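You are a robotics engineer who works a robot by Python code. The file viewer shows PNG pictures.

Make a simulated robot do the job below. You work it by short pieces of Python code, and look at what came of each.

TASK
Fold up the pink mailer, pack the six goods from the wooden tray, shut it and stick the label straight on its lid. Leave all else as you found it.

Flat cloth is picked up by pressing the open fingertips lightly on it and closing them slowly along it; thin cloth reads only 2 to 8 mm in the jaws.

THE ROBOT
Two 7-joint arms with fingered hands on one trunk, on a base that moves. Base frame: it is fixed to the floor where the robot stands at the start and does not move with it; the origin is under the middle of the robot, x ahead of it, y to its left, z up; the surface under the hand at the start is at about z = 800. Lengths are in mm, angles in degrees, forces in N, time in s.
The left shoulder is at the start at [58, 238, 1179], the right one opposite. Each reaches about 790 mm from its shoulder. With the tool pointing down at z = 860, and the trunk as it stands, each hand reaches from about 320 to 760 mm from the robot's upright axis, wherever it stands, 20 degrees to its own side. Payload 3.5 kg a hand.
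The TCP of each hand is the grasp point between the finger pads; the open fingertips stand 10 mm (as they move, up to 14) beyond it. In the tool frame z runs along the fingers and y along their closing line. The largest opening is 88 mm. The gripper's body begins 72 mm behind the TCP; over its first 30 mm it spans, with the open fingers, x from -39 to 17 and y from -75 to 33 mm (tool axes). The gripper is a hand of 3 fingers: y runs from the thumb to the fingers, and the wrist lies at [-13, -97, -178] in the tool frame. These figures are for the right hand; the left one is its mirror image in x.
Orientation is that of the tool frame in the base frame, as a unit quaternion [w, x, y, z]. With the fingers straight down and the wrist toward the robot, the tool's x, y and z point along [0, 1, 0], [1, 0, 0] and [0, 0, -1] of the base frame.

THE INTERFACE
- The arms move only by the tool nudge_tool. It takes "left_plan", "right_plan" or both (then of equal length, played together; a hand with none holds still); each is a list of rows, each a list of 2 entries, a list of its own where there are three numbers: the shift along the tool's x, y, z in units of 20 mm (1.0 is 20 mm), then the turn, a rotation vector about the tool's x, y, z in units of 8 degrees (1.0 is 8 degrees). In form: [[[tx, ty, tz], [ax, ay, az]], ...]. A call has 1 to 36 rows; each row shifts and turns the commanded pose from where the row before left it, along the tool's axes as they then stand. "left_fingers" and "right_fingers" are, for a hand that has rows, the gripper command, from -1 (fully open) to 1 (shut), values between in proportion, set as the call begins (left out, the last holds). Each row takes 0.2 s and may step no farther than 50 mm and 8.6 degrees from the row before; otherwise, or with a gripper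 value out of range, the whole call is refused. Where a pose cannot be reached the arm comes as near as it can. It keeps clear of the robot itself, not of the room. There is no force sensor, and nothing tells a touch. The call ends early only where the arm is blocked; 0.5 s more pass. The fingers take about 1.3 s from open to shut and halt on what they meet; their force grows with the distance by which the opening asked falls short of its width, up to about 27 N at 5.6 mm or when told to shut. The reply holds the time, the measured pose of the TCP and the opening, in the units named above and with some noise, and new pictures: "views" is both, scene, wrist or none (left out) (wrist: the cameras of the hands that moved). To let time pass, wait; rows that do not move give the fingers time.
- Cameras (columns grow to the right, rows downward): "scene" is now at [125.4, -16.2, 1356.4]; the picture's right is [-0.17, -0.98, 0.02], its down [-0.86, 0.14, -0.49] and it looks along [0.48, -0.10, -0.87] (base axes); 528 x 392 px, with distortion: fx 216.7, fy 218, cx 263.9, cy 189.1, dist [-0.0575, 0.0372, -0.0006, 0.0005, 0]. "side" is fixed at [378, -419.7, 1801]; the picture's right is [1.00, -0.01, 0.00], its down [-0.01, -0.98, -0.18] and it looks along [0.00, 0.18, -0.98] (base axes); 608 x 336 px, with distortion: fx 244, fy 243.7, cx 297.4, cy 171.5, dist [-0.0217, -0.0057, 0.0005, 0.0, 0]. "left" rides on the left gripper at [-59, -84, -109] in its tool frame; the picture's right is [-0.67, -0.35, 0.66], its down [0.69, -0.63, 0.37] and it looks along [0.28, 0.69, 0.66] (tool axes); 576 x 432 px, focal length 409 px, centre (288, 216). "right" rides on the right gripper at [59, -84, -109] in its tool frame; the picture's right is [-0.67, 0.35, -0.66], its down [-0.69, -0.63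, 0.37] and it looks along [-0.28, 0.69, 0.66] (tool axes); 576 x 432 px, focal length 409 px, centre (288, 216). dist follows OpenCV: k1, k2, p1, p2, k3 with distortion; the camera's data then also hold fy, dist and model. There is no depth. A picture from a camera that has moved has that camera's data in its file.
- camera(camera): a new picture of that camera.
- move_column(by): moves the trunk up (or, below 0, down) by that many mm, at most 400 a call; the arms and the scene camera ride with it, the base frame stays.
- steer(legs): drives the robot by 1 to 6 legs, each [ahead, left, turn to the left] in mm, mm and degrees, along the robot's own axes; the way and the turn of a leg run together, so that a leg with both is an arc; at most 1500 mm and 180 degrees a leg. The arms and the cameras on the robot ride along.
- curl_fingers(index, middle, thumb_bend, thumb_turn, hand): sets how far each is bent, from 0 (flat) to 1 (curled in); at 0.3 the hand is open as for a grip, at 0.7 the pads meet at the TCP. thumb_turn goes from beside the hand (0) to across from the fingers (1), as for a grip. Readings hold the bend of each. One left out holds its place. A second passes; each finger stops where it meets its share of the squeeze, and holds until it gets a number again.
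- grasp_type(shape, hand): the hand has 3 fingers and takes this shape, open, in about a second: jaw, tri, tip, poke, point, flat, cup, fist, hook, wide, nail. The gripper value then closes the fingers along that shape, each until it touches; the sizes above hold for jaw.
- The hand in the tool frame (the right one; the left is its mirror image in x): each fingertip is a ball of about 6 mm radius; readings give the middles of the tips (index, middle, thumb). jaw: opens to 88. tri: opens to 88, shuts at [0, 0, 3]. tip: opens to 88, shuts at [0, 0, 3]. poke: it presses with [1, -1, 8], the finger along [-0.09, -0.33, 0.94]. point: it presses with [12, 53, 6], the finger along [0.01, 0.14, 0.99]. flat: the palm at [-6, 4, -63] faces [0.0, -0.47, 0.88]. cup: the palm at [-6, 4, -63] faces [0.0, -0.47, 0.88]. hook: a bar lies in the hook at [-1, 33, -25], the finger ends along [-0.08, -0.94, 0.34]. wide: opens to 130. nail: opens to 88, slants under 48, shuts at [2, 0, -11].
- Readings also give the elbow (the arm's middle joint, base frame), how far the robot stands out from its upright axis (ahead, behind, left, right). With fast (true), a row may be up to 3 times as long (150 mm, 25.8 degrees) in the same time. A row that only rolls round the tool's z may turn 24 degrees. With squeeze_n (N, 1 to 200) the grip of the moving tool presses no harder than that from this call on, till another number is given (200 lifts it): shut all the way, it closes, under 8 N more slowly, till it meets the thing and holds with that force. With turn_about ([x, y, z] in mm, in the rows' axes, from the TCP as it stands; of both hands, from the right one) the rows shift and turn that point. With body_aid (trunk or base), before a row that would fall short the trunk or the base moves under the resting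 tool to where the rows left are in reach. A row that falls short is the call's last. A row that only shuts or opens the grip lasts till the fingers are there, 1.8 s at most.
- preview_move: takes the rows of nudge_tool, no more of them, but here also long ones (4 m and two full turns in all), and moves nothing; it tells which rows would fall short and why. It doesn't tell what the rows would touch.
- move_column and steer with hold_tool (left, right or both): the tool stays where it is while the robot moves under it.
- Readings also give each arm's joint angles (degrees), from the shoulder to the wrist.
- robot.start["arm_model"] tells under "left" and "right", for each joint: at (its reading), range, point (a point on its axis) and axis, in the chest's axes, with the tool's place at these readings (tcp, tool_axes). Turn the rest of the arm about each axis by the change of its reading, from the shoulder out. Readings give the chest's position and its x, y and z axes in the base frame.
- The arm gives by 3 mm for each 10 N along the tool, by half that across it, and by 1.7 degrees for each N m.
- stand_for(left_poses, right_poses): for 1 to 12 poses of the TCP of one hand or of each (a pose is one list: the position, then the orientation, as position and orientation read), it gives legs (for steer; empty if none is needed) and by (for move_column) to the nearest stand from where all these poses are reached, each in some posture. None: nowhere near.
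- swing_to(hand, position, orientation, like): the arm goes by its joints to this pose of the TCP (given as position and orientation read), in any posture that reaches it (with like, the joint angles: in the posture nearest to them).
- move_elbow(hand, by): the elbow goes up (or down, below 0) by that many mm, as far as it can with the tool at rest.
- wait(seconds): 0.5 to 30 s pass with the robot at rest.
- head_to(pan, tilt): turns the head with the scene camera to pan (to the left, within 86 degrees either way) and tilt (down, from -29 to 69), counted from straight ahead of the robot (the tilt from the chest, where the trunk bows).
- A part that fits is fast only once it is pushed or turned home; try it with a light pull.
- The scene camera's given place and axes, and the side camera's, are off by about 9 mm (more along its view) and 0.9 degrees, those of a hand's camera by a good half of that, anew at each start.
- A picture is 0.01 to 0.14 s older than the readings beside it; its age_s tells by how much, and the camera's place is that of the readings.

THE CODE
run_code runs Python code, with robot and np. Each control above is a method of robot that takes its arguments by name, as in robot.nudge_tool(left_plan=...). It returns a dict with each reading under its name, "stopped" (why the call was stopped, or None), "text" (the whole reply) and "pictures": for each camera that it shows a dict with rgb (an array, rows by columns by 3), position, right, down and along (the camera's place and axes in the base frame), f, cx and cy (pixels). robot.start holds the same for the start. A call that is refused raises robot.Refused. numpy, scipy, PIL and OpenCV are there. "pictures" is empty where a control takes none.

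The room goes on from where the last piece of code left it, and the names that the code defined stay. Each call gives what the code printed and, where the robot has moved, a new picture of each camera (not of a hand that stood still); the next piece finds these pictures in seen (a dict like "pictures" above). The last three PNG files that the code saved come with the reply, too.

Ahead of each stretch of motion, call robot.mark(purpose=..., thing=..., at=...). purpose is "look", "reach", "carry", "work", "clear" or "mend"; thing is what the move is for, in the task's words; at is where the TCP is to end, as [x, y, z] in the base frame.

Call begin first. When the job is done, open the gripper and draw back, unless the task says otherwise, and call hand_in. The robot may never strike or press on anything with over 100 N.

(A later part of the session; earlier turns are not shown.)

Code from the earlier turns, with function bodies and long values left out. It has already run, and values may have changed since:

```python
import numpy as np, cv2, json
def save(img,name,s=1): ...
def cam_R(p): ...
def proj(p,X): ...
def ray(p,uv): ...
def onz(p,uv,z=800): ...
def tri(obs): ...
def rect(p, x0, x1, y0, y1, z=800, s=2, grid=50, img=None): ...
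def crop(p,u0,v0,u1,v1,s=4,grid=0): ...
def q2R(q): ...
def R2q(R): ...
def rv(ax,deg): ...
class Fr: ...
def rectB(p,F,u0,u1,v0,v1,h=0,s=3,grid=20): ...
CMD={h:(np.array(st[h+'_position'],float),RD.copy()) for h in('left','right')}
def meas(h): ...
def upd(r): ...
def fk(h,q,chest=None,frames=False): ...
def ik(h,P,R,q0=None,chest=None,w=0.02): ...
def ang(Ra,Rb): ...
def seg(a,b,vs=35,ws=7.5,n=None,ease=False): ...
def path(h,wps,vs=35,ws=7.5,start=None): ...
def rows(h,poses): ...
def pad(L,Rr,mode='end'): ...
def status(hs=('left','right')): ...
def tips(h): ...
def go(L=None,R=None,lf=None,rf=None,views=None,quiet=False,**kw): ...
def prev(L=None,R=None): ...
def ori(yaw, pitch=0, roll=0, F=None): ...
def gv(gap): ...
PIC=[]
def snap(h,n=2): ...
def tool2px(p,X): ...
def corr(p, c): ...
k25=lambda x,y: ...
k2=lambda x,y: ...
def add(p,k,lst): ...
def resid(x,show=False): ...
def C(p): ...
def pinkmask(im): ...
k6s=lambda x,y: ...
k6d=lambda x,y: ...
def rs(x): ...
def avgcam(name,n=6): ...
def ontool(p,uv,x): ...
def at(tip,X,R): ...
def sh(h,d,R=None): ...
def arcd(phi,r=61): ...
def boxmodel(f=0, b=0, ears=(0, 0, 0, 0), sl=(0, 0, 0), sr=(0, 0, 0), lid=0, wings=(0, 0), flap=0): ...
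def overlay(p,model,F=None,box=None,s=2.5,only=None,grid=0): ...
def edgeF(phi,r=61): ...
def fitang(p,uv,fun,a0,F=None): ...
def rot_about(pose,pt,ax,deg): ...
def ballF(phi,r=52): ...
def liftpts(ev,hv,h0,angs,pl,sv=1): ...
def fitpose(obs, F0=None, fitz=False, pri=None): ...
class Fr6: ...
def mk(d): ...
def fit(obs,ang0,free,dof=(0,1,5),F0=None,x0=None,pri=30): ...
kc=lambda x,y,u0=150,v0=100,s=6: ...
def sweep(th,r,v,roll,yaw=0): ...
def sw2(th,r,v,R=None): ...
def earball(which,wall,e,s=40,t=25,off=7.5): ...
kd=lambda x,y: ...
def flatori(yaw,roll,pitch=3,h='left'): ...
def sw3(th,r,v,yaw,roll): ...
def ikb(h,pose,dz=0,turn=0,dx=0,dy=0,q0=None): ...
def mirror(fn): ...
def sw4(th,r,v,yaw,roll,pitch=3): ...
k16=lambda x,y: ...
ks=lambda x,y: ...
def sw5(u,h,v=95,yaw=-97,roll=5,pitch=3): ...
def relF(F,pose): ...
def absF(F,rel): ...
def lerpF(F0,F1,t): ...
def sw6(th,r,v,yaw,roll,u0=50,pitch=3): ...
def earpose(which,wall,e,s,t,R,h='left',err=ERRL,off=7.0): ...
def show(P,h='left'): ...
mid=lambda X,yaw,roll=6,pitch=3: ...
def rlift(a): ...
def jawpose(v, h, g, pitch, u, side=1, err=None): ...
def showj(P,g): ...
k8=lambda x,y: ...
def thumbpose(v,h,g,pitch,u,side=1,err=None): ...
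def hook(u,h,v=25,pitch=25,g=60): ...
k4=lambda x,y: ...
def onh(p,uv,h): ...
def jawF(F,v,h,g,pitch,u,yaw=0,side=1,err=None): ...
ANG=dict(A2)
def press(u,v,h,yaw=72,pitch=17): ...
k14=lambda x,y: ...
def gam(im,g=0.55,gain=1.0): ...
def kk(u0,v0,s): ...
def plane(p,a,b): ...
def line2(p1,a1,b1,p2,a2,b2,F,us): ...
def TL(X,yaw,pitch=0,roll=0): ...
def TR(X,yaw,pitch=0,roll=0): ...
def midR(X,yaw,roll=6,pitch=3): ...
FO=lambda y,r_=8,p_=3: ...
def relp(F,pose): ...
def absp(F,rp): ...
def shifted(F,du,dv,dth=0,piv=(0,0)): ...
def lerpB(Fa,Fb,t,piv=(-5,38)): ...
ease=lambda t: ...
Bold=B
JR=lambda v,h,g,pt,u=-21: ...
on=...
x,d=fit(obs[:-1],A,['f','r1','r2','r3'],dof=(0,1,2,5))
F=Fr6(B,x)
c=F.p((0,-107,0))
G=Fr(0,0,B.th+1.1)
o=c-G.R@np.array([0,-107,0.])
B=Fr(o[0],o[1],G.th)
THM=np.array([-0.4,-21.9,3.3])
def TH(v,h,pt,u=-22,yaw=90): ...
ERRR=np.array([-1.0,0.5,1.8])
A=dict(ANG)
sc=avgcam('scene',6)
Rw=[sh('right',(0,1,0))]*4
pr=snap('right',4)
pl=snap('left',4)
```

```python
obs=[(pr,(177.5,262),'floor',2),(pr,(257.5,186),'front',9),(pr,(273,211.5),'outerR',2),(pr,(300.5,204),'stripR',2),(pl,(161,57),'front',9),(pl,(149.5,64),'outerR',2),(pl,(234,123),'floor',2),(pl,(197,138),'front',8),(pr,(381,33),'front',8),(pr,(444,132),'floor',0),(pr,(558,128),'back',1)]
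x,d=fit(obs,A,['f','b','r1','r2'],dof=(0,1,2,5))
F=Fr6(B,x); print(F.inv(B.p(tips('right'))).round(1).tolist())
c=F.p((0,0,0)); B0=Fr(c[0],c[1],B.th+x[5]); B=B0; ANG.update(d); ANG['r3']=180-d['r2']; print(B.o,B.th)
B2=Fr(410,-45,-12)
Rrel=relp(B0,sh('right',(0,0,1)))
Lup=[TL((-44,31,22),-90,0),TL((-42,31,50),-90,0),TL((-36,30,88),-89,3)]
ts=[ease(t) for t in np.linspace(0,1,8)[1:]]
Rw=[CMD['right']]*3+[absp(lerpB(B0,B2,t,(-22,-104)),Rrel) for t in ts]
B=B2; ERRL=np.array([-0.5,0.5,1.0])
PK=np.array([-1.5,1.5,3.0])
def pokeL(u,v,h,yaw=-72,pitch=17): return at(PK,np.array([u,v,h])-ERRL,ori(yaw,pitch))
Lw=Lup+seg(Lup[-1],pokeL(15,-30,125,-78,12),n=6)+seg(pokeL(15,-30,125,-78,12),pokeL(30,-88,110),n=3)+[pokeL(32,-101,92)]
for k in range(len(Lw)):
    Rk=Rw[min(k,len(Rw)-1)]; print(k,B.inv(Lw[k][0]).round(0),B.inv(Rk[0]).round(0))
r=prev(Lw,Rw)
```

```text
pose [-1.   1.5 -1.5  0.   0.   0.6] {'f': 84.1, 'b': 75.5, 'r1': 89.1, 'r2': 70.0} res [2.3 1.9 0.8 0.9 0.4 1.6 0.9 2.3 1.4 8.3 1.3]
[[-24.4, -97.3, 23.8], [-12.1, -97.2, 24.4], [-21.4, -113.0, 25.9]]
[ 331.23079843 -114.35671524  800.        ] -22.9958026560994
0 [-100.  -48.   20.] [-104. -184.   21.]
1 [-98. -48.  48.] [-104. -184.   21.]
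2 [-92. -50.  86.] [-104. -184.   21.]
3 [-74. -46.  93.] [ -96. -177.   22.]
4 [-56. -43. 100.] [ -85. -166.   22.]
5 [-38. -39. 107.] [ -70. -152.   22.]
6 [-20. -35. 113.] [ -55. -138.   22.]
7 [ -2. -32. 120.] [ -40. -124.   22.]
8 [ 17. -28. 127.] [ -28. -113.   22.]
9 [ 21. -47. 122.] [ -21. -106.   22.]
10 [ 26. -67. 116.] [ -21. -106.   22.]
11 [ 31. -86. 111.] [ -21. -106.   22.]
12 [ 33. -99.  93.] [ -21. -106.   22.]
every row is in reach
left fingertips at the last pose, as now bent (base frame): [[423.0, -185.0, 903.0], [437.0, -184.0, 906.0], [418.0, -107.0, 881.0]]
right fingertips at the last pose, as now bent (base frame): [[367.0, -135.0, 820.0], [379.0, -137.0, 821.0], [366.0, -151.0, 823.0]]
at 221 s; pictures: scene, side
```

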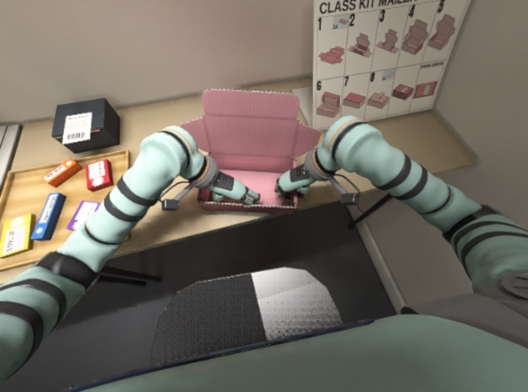

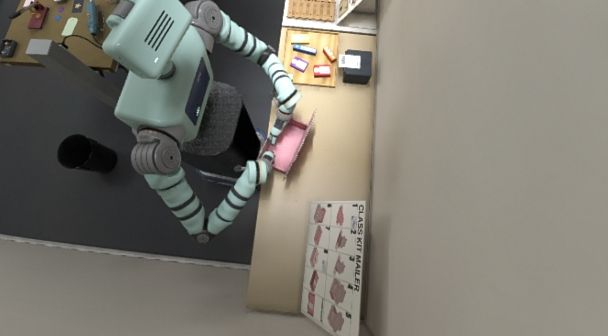

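```python
w1=pokeL(17,-30,127,-78,12); w2=pokeL(34,-88,112)
Lw=Lup+seg(Lup[-1],w1,n=6)+seg(w1,w2,n=3)+[pokeL(33,-100,94)]
robot.mark(purpose='carry',thing='pink mailer (back from the table edge; left finger to the right wall top)',at=Rw[-1][0].round().tolist())
r=go(Lw,Rw,lf=gv(6),quiet=True)
r=upd(robot.grasp_type(shape='poke',hand='left')); status()
pr=snap('right',4); pl=snap('left',4); sc=avgcam('scene',6)
save(np.hstack([pl['rgb'],pr['rgb']]),'c.png',1.6)
save(np.hstack([overlay(pl,mk(ANG),B,None,1.5,only=on),overlay(pr,mk(ANG),B,None,1.5,only=on)]),'b.png')
```

```text
left B [ 34.9 -95.7  98.2] err [0.7 2.1 2.8] aerr [-0.  -0.1  0.3] gap 0.0 bend [0.7, 0.9, 1.0, 0.92] q [45.6, 12.6, -24.0, 103.2, 78.8, -89.7, 6.4] elb [279.1, 205.1, 896.9]
   tips(B) [[35.0, -99.1, 96.3], [38.7, -82.2, 130.8], [23.0, -89.6, 127.7]] tool [[-0.9, 2.5, 2.8], [8.0, -1.6, -34.6], [-9.3, -0.5, -31.0]]
right B [ -19.6 -100.9   25. ] err [1.6 4.9 2.8] aerr [-0.1 -0.5  0.1] gap 7.9 bend [0.7, 0.7, 0.66, 1.0] q [46.6, 31.4, -36.1, 108.0, 97.8, -105.1, 4.7] elb [159.8, -391.5, 929.7]
   tips(B) [[-28.8, -94.9, 22.2], [-9.6, -93.4, 21.4], [-20.7, -110.0, 24.3]] tool [[9.3, 6.2, 1.9], [-9.9, 8.0, 2.6], [1.1, -8.9, 2.0]]
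at 226 s; pictures: scene, right, left, side, c.png, b.png
```

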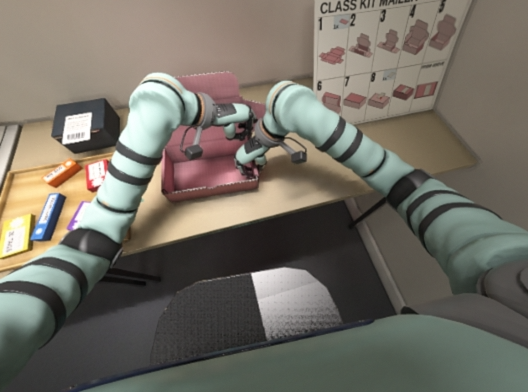

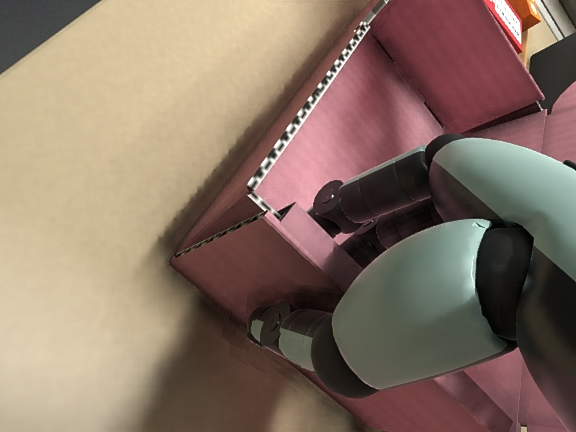

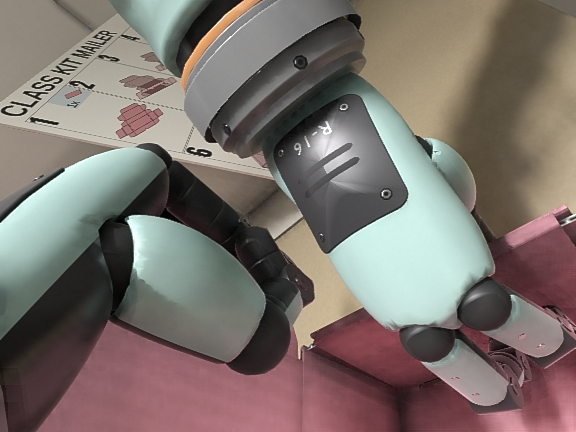

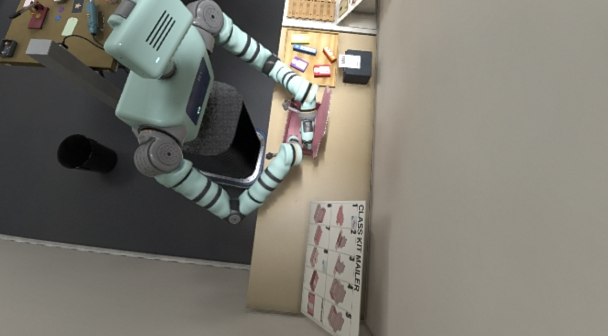

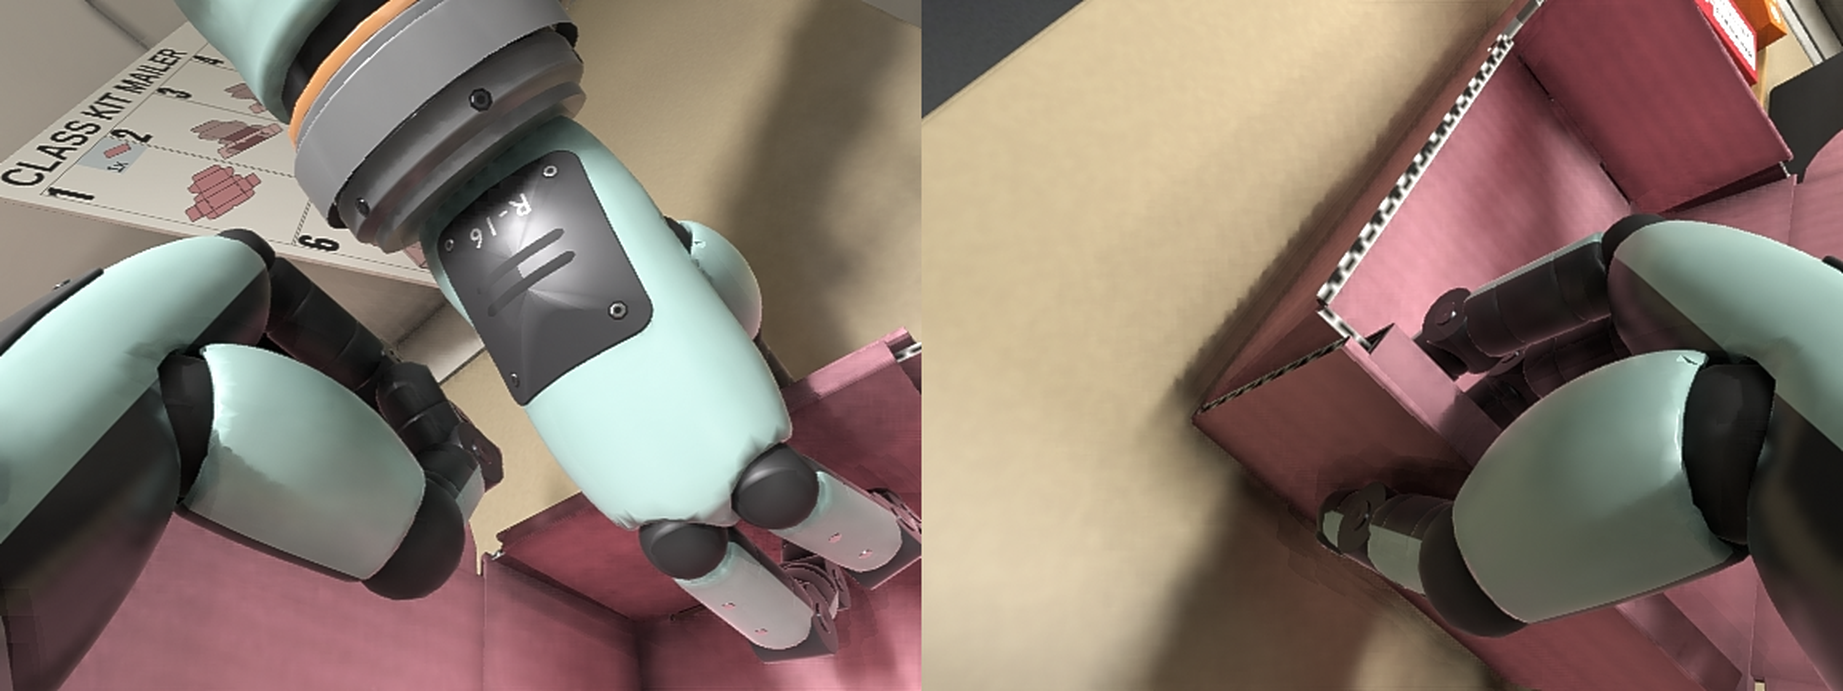

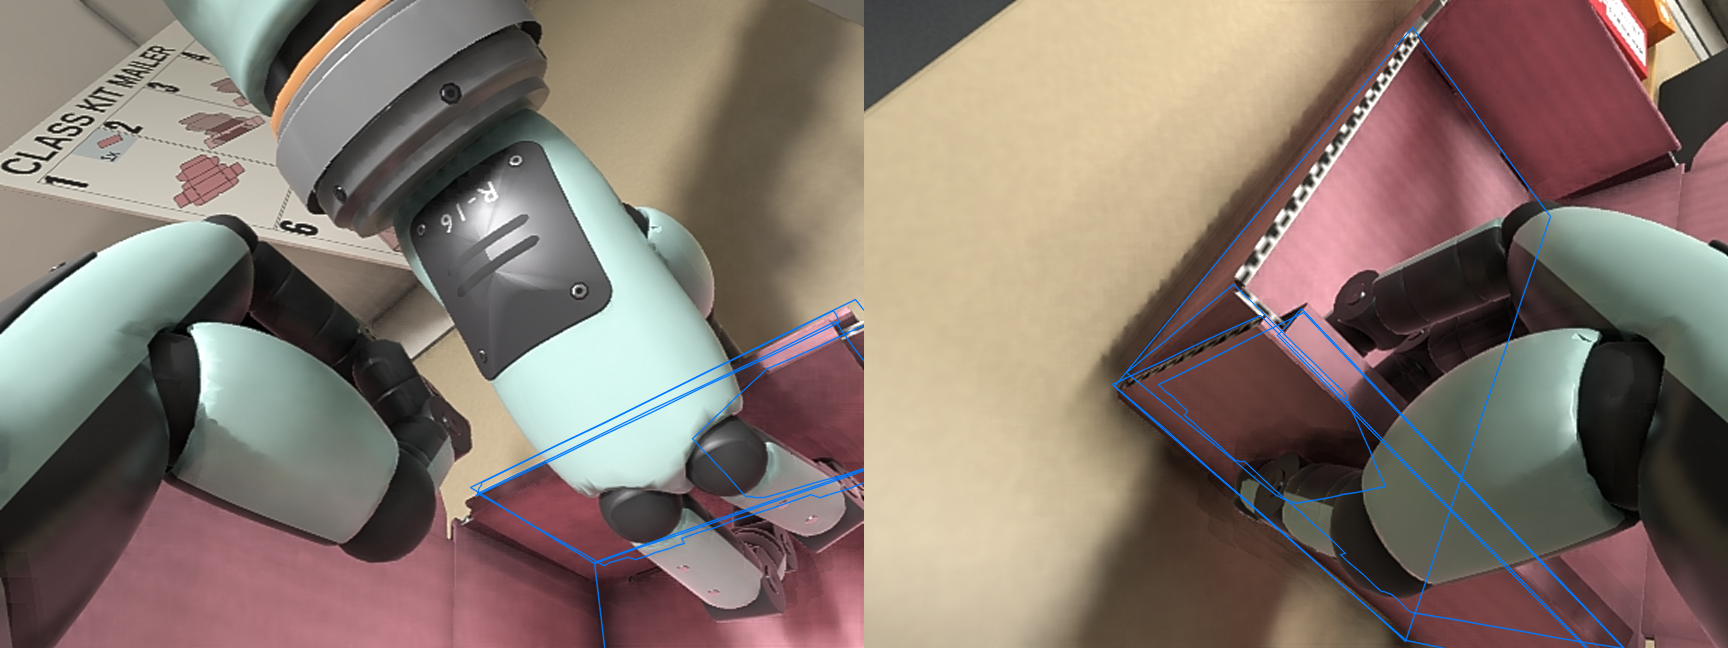

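```python
pr=snap('right',10); pl=snap('left',10)
save(crop(gam(pr['rgb'],0.7,1.8),365,20,465,145,8,grid=10),'a.png')
save(np.hstack([crop(gam(pl['rgb'],0.8,2.2),380,360,470,420,9,grid=10),crop(gam(pl['rgb'],0.8,1.2),516,195,576,255,9,grid=10),crop(gam(pl['rgb'],0.8,1.3),290,315,350,375,9,grid=10)]),'b.png')
save(crop(gam(pr['rgb'],0.8,1.2),230,170,320,240,9,grid=10),'c.png')
```

```text
at 226 s; pictures: a.png, b.png, c.png
```

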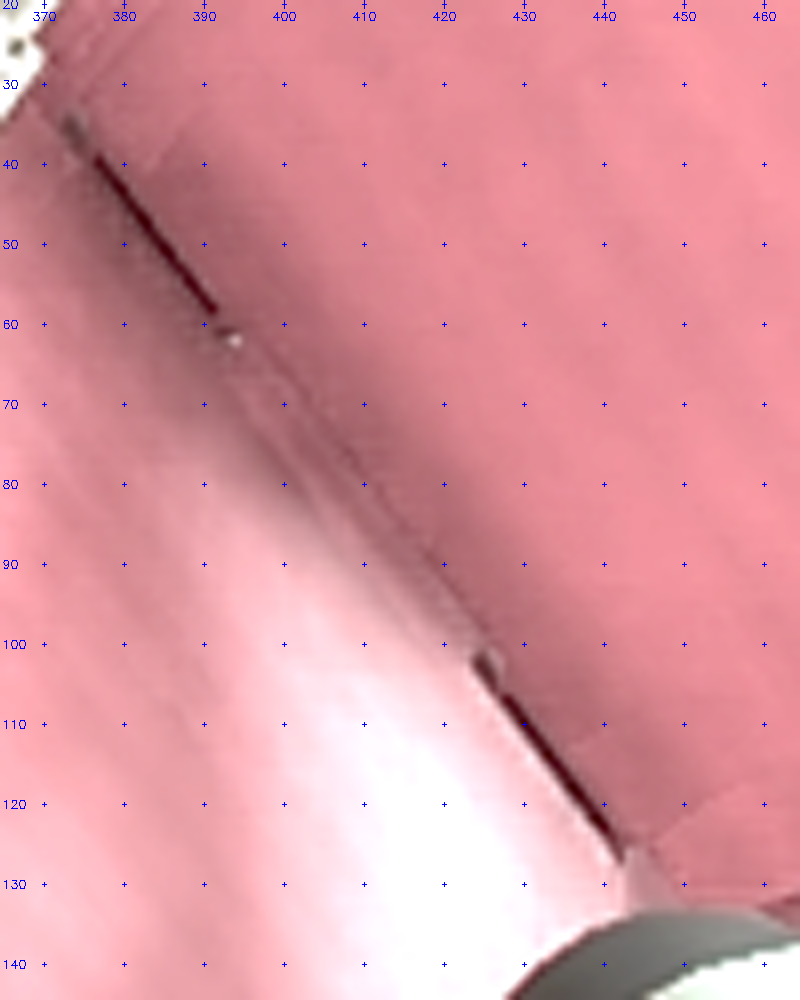

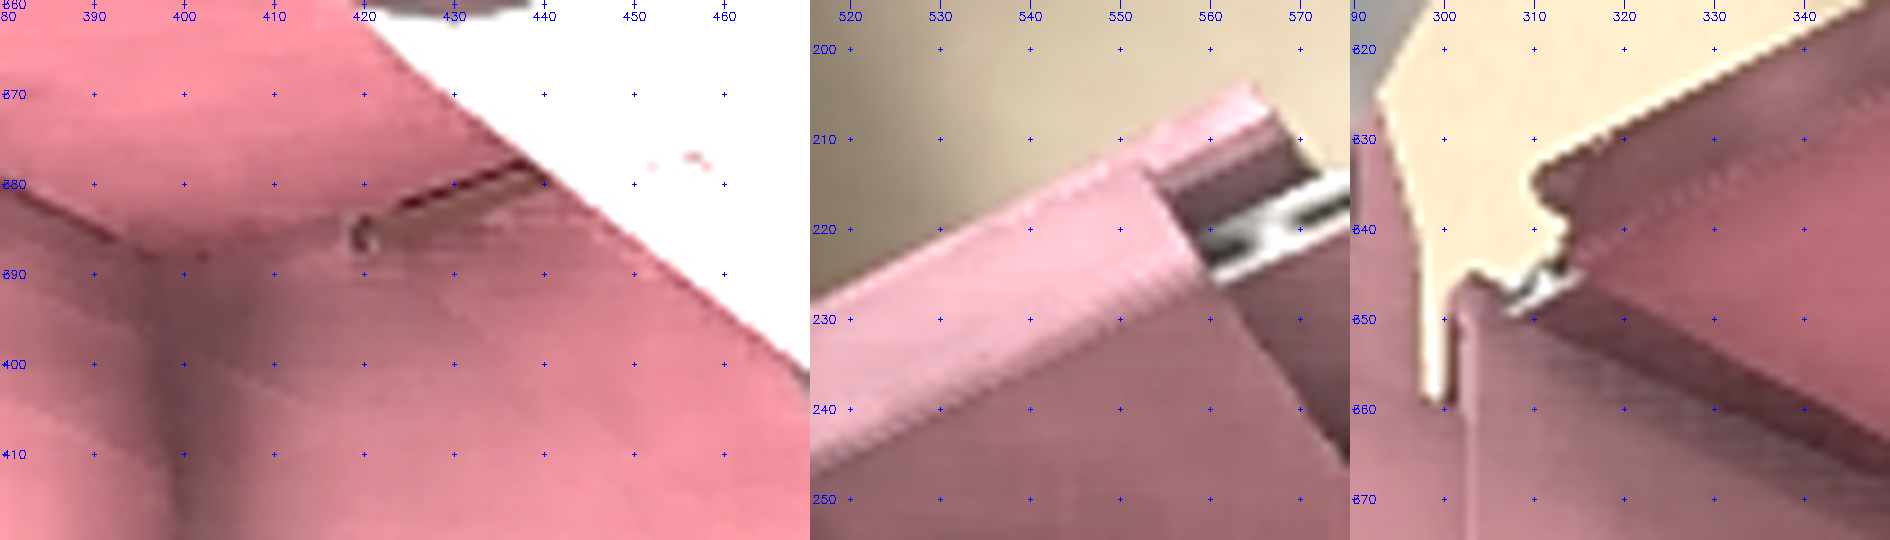

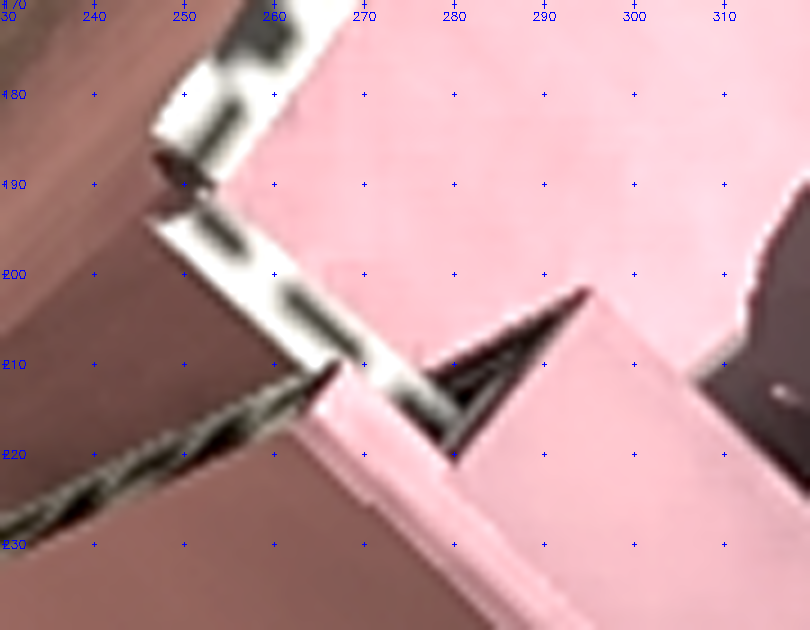

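```python
obs=[(pr,(170.5,261),'floor',2),(pr,(249.5,186.5),'front',9),(pr,(266,212.5),'outerR',2),(pr,(292.5,204),'stripR',2),(pl,(565.5,206),'outerR',2),(pl,(558.5,222),'stripR',2),(pl,(311.5,335.5),'outerR',1),(pl,(303,346),'back',2),(pr,(366,25.5),'front',8),(pr,(374,35),'slot-11',1),(pr,(424.5,102),'slot11',0),(pl,(420,388),'slot1-1',1)]
x,d=fit(obs,ANG,['f','b','r1','r2'],dof=(0,1,2,3,5))
F=Fr6(B,x); print(F.inv(B.p(tips('right'))).round(1).tolist(),F.inv(B.p(tips('left')))[0].round(1))
print('strip end',[F.inv(tri([(C(pl),a),(C(pr),b)])[0]).round(1) for a,b in(((559,223),(295.3,201.5)),((552.5,213.5),(280,221.3)))])
print('ear top inner edge',line2(pl,(576,219.3),(560.5,225.7),pr,(253.5,190.5),(281.5,215),F,[-62,-54]))
print(B.inv(F.p((33,-101.3,65.8))).round(1))
```

```text
pose [-1.1  2.1  0.1  0.5  0.   1.5] {'f': 82.7, 'b': 81.7, 'r1': 90.1, 'r2': 76.2} res [1.  0.9 1.1 1.3 0.5 0.3 0.6 0.4 0.9 0.6 0.6 0.6]
[[-30.1, -96.0, 22.9], [-10.9, -95.0, 22.1], [-22.5, -111.3, 25.2]] [  33.5 -101.2   97.1]
strip end [array([ -52.9, -100.2,   65.6]), array([ -52.7, -106.5,   63.6])]
ear top inner edge [[-62.0, -102.9, 60.1], [-54.0, -102.9, 60.9]]
[ 34.5 -98.9  65. ]
at 226 s; pictures: none, as the robot has not moved
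```

```python
pr0=pr; pl0=pl
Lw=[sh('left',(-0.5,-1.2,-z)) for z in(11,20,25,28.5,31.5,34.5)]
robot.mark(purpose='work',thing='right side wall top of the pink mailer (press the tabs home)',at=Lw[-1][0].round().tolist())
r=go(Lw); status(['right'])
pr=snap('right',6); pl=snap('left',6)
save(np.hstack([pl['rgb'],pr['rgb']]),'c.png',1.6)
save(np.hstack([crop(gam(pl['rgb'],0.8,2.2),350,345,450,415,9,grid=10),crop(gam(pl['rgb'],0.8,1.2),496,125,576,195,9,grid=10)]),'b.png')
save(np.hstack([crop(gam(p['rgb'],0.8,1.2),230,170,320,240,9,grid=10) for p in(pr0,pr)]),'a.png')
```

```text
t 227.3
left B [ 33.1 -96.2  71.6] err [-0.6  2.8 10.7] aerr [-0.6 -0.1  0.5] gap 0.0 bend [0.7, 0.93, 1.0, 1.0] q [43.7, 14.7, -27.2, 101.5, 77.0, -82.3, 2.1] elb [276.1, 219.9, 890.9]
   tips(B) [[32.1, -98.8, 69.6], [36.4, -79.6, 107.6], [24.0, -85.3, 102.7]] tool [[-1.8, 1.4, 2.5], [8.3, -3.1, -38.8], [-5.3, -3.2, -33.6]]
right B [ -19.7 -100.7   24.9] err [1.5 5.1 2.7] aerr [-0.4 -0.3  0.1] gap 7.3 bend [0.7, 0.7, 0.66, 1.0] q [46.8, 31.3, -36.3, 107.5, 97.9, -105.2, 4.7] elb [162.6, -391.0, 927.6]
   tips(B) [[-27.3, -95.3, 21.8], [-10.7, -93.8, 21.3], [-20.9, -109.8, 24.2]] tool [[7.7, 5.7, 2.2], [-8.9, 7.4, 2.6], [1.1, -8.9, 2.0]]
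at 227 s; pictures: scene, left, side, c.png, b.png, a.png
```

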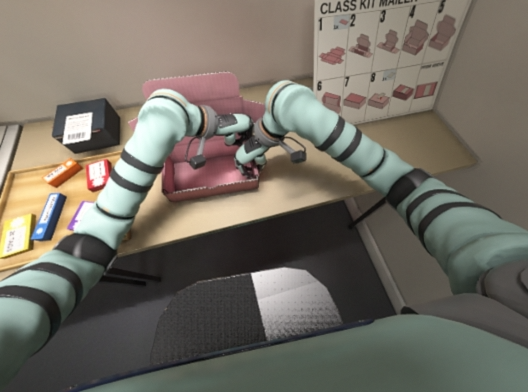

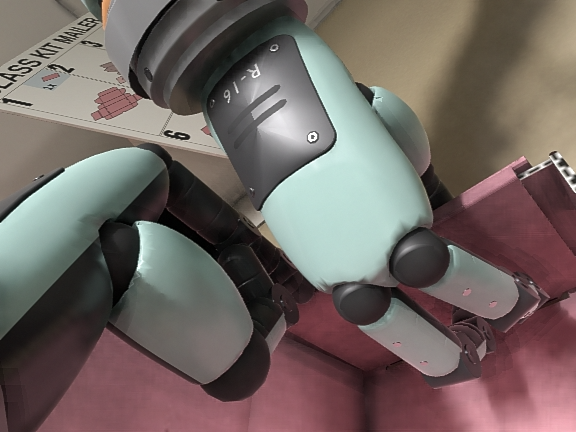

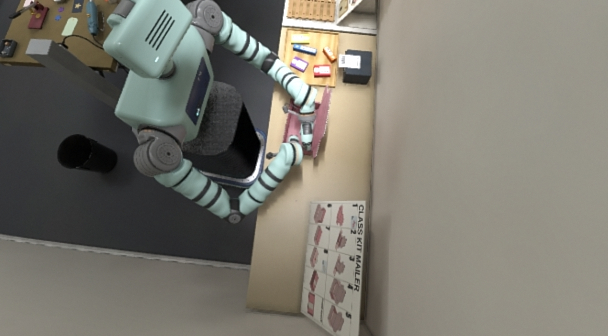

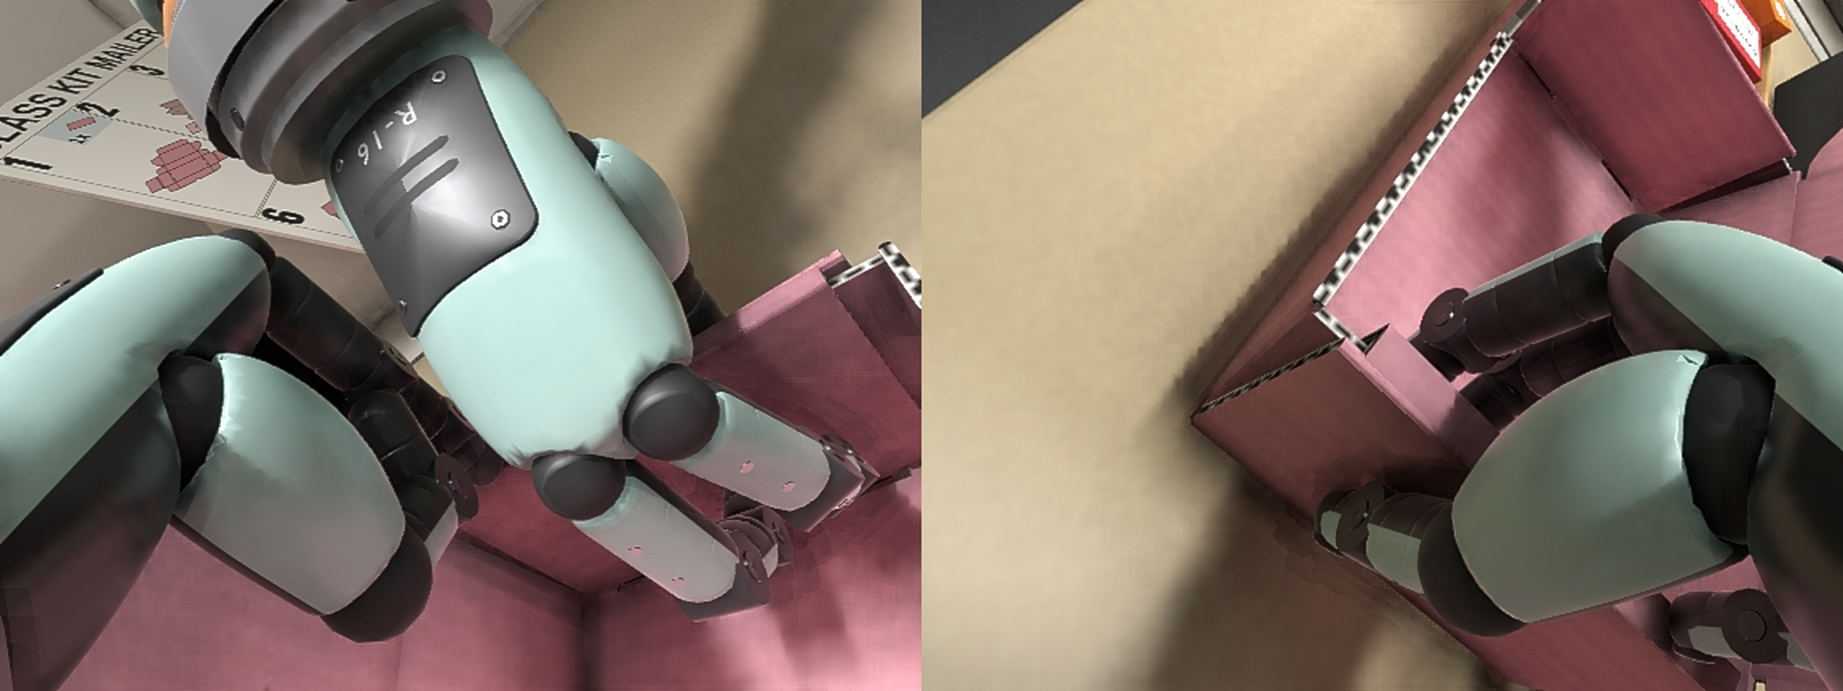

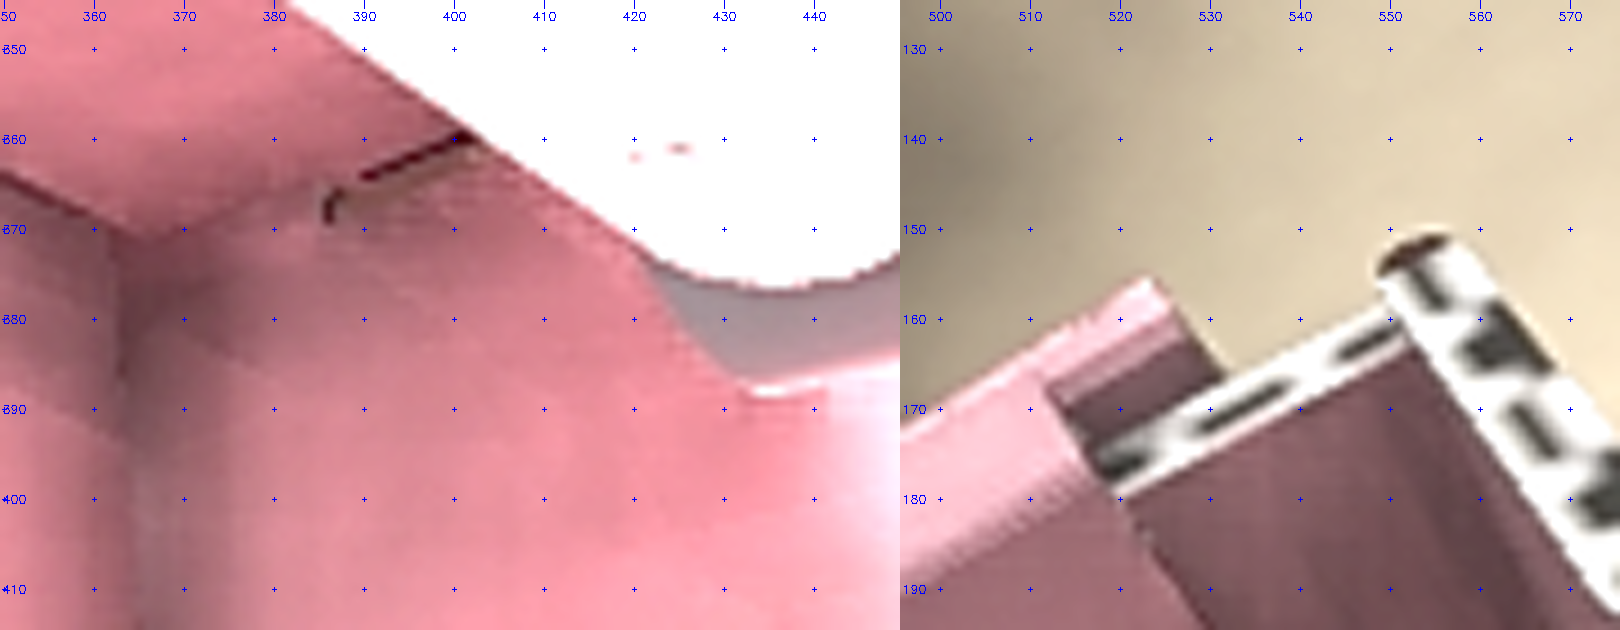

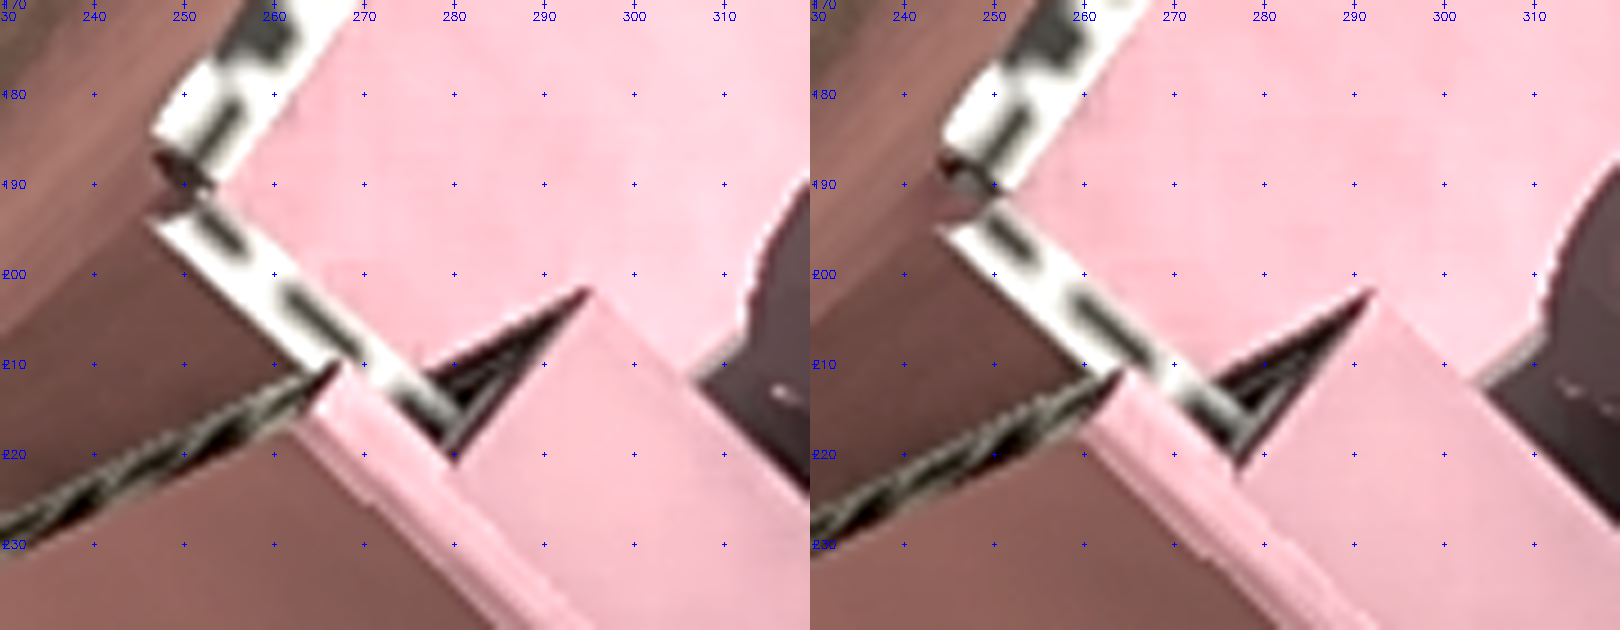

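```python
cand=[(i,p) for i,p in enumerate(PIC) if p['hand']=='right' and np.linalg.norm(p['tool'][0]-[361.5,-397.8,820.2])<2]
pf=cand[-1][1]; k9=kk(85,80,9)
def onF(F,p,uv,h): return F.inv(np.array(onz(C(p),uv,800+h)).reshape(-1))
for nm,uv in[('shoulder',(45,42)),('shoulder',(218,200)),('tip',(215,262)),('tip',(528,540)),('mark',(245,257)),('mark',(540,515)),('shoulder',(610,542)),('shoulder',(800,712))]:
    print(nm,onF(Bold,pf,k9(*uv),1.9).round(2))
# profile across the left wall foot, in the wall's plane
def prof(p,F,us,v,hs):
    q=C(p); img=p['rgb'].astype(np.float32); out=[]
    for h in hs:
        uv=proj(q,F.p(np.array([(u,v,h) for u in us]))).astype(np.float32)
        out.append(cv2.remap(img,uv[:,0][None],uv[:,1][None],cv2.INTER_CUBIC)[0])
    return np.array(out)
pr=snap('right',16)
hs=np.arange(12,-6,-0.1); us=np.arange(-50,52,0.1)
im=prof(pr,F,us,99.3,hs); im=gam(np.clip(im,0,255),0.8,1.8)
im=np.ascontiguousarray(im)
for h in range(-4,12,2): cv2.line(im,(0,int((12-h)*10)),(15,int((12-h)*10)),(0,0,255),1); cv2.putText(im,str(h),(18,int((12-h)*10)+4),0,0.4,(0,0,255),1)
save(im,'a.png',1.7)
```

```text
shoulder [ -52.18 -234.81    1.9 ]
shoulder [ -42.34 -235.03    1.9 ]
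tip [ -39.96 -237.93    1.9 ]
tip [ -22.24 -238.01    1.9 ]
mark [ -39.51 -236.52    1.9 ]
mark [ -22.86 -236.4     1.9 ]
shoulder [ -20.09 -234.79    1.9 ]
shoulder [  -8.84 -234.87    1.9 ]
at 227 s; pictures: a.png
```

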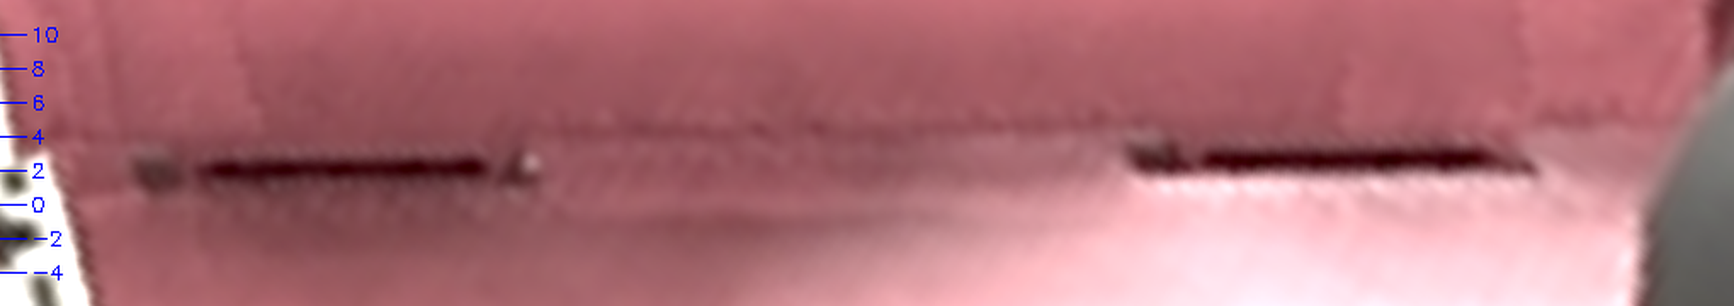

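```python
robot.mark(purpose='work',thing='right inner wall of the pink mailer (check the tabs hold)',at=CMD['right'][0].round().tolist())
r=go(R=[CMD['right']]*2,rf=gv(22)); status(['left'])
pr=snap('right',4); pl=snap('left',8)
save(np.hstack([pl['rgb'],pr['rgb']]),'c.png',1.6)
save(np.hstack([crop(gam(pl['rgb'],0.8,2.2),350,345,450,415,9,grid=10),crop(gam(pl['rgb'],0.8,2.2),516,265,576,335,9,grid=10)]),'b.png')
```

```text
t 229.8
right B [ -19.2 -102.1   23.7] err [2.  3.7 1.5] aerr [-0.4 -0.1  0.3] gap 23.7 bend [0.61, 0.61, 0.58, 1.0] q [46.7, 31.3, -36.3, 107.1, 97.9, -105.2, 4.2] elb [159.6, -391.9, 927.5]
   tips(B) [[-24.6, -84.8, 18.7], [-10.3, -86.6, 18.9], [-20.0, -120.5, 24.7]] tool [[5.5, 17.8, 2.4], [-8.8, 16.1, 2.5], [0.7, -18.3, 1.7]]
left B [ 34.  -96.6  73. ] err [ 0.3  2.4 12.1] aerr [-0.7 -0.1  0.5] gap 0.0 bend [0.71, 0.93, 1.0, 1.0] q [43.7, 14.7, -27.2, 101.5, 76.9, -82.2, 2.0] elb [275.9, 217.9, 888.4]
   tips(B) [[33.0, -99.3, 69.9], [37.3, -80.0, 109.0], [24.8, -85.7, 104.0]] tool [[-1.8, 1.2, 3.6], [8.3, -3.1, -38.8], [-5.3, -3.2, -33.6]]
at 230 s; pictures: scene, right, side, c.png, b.png
```

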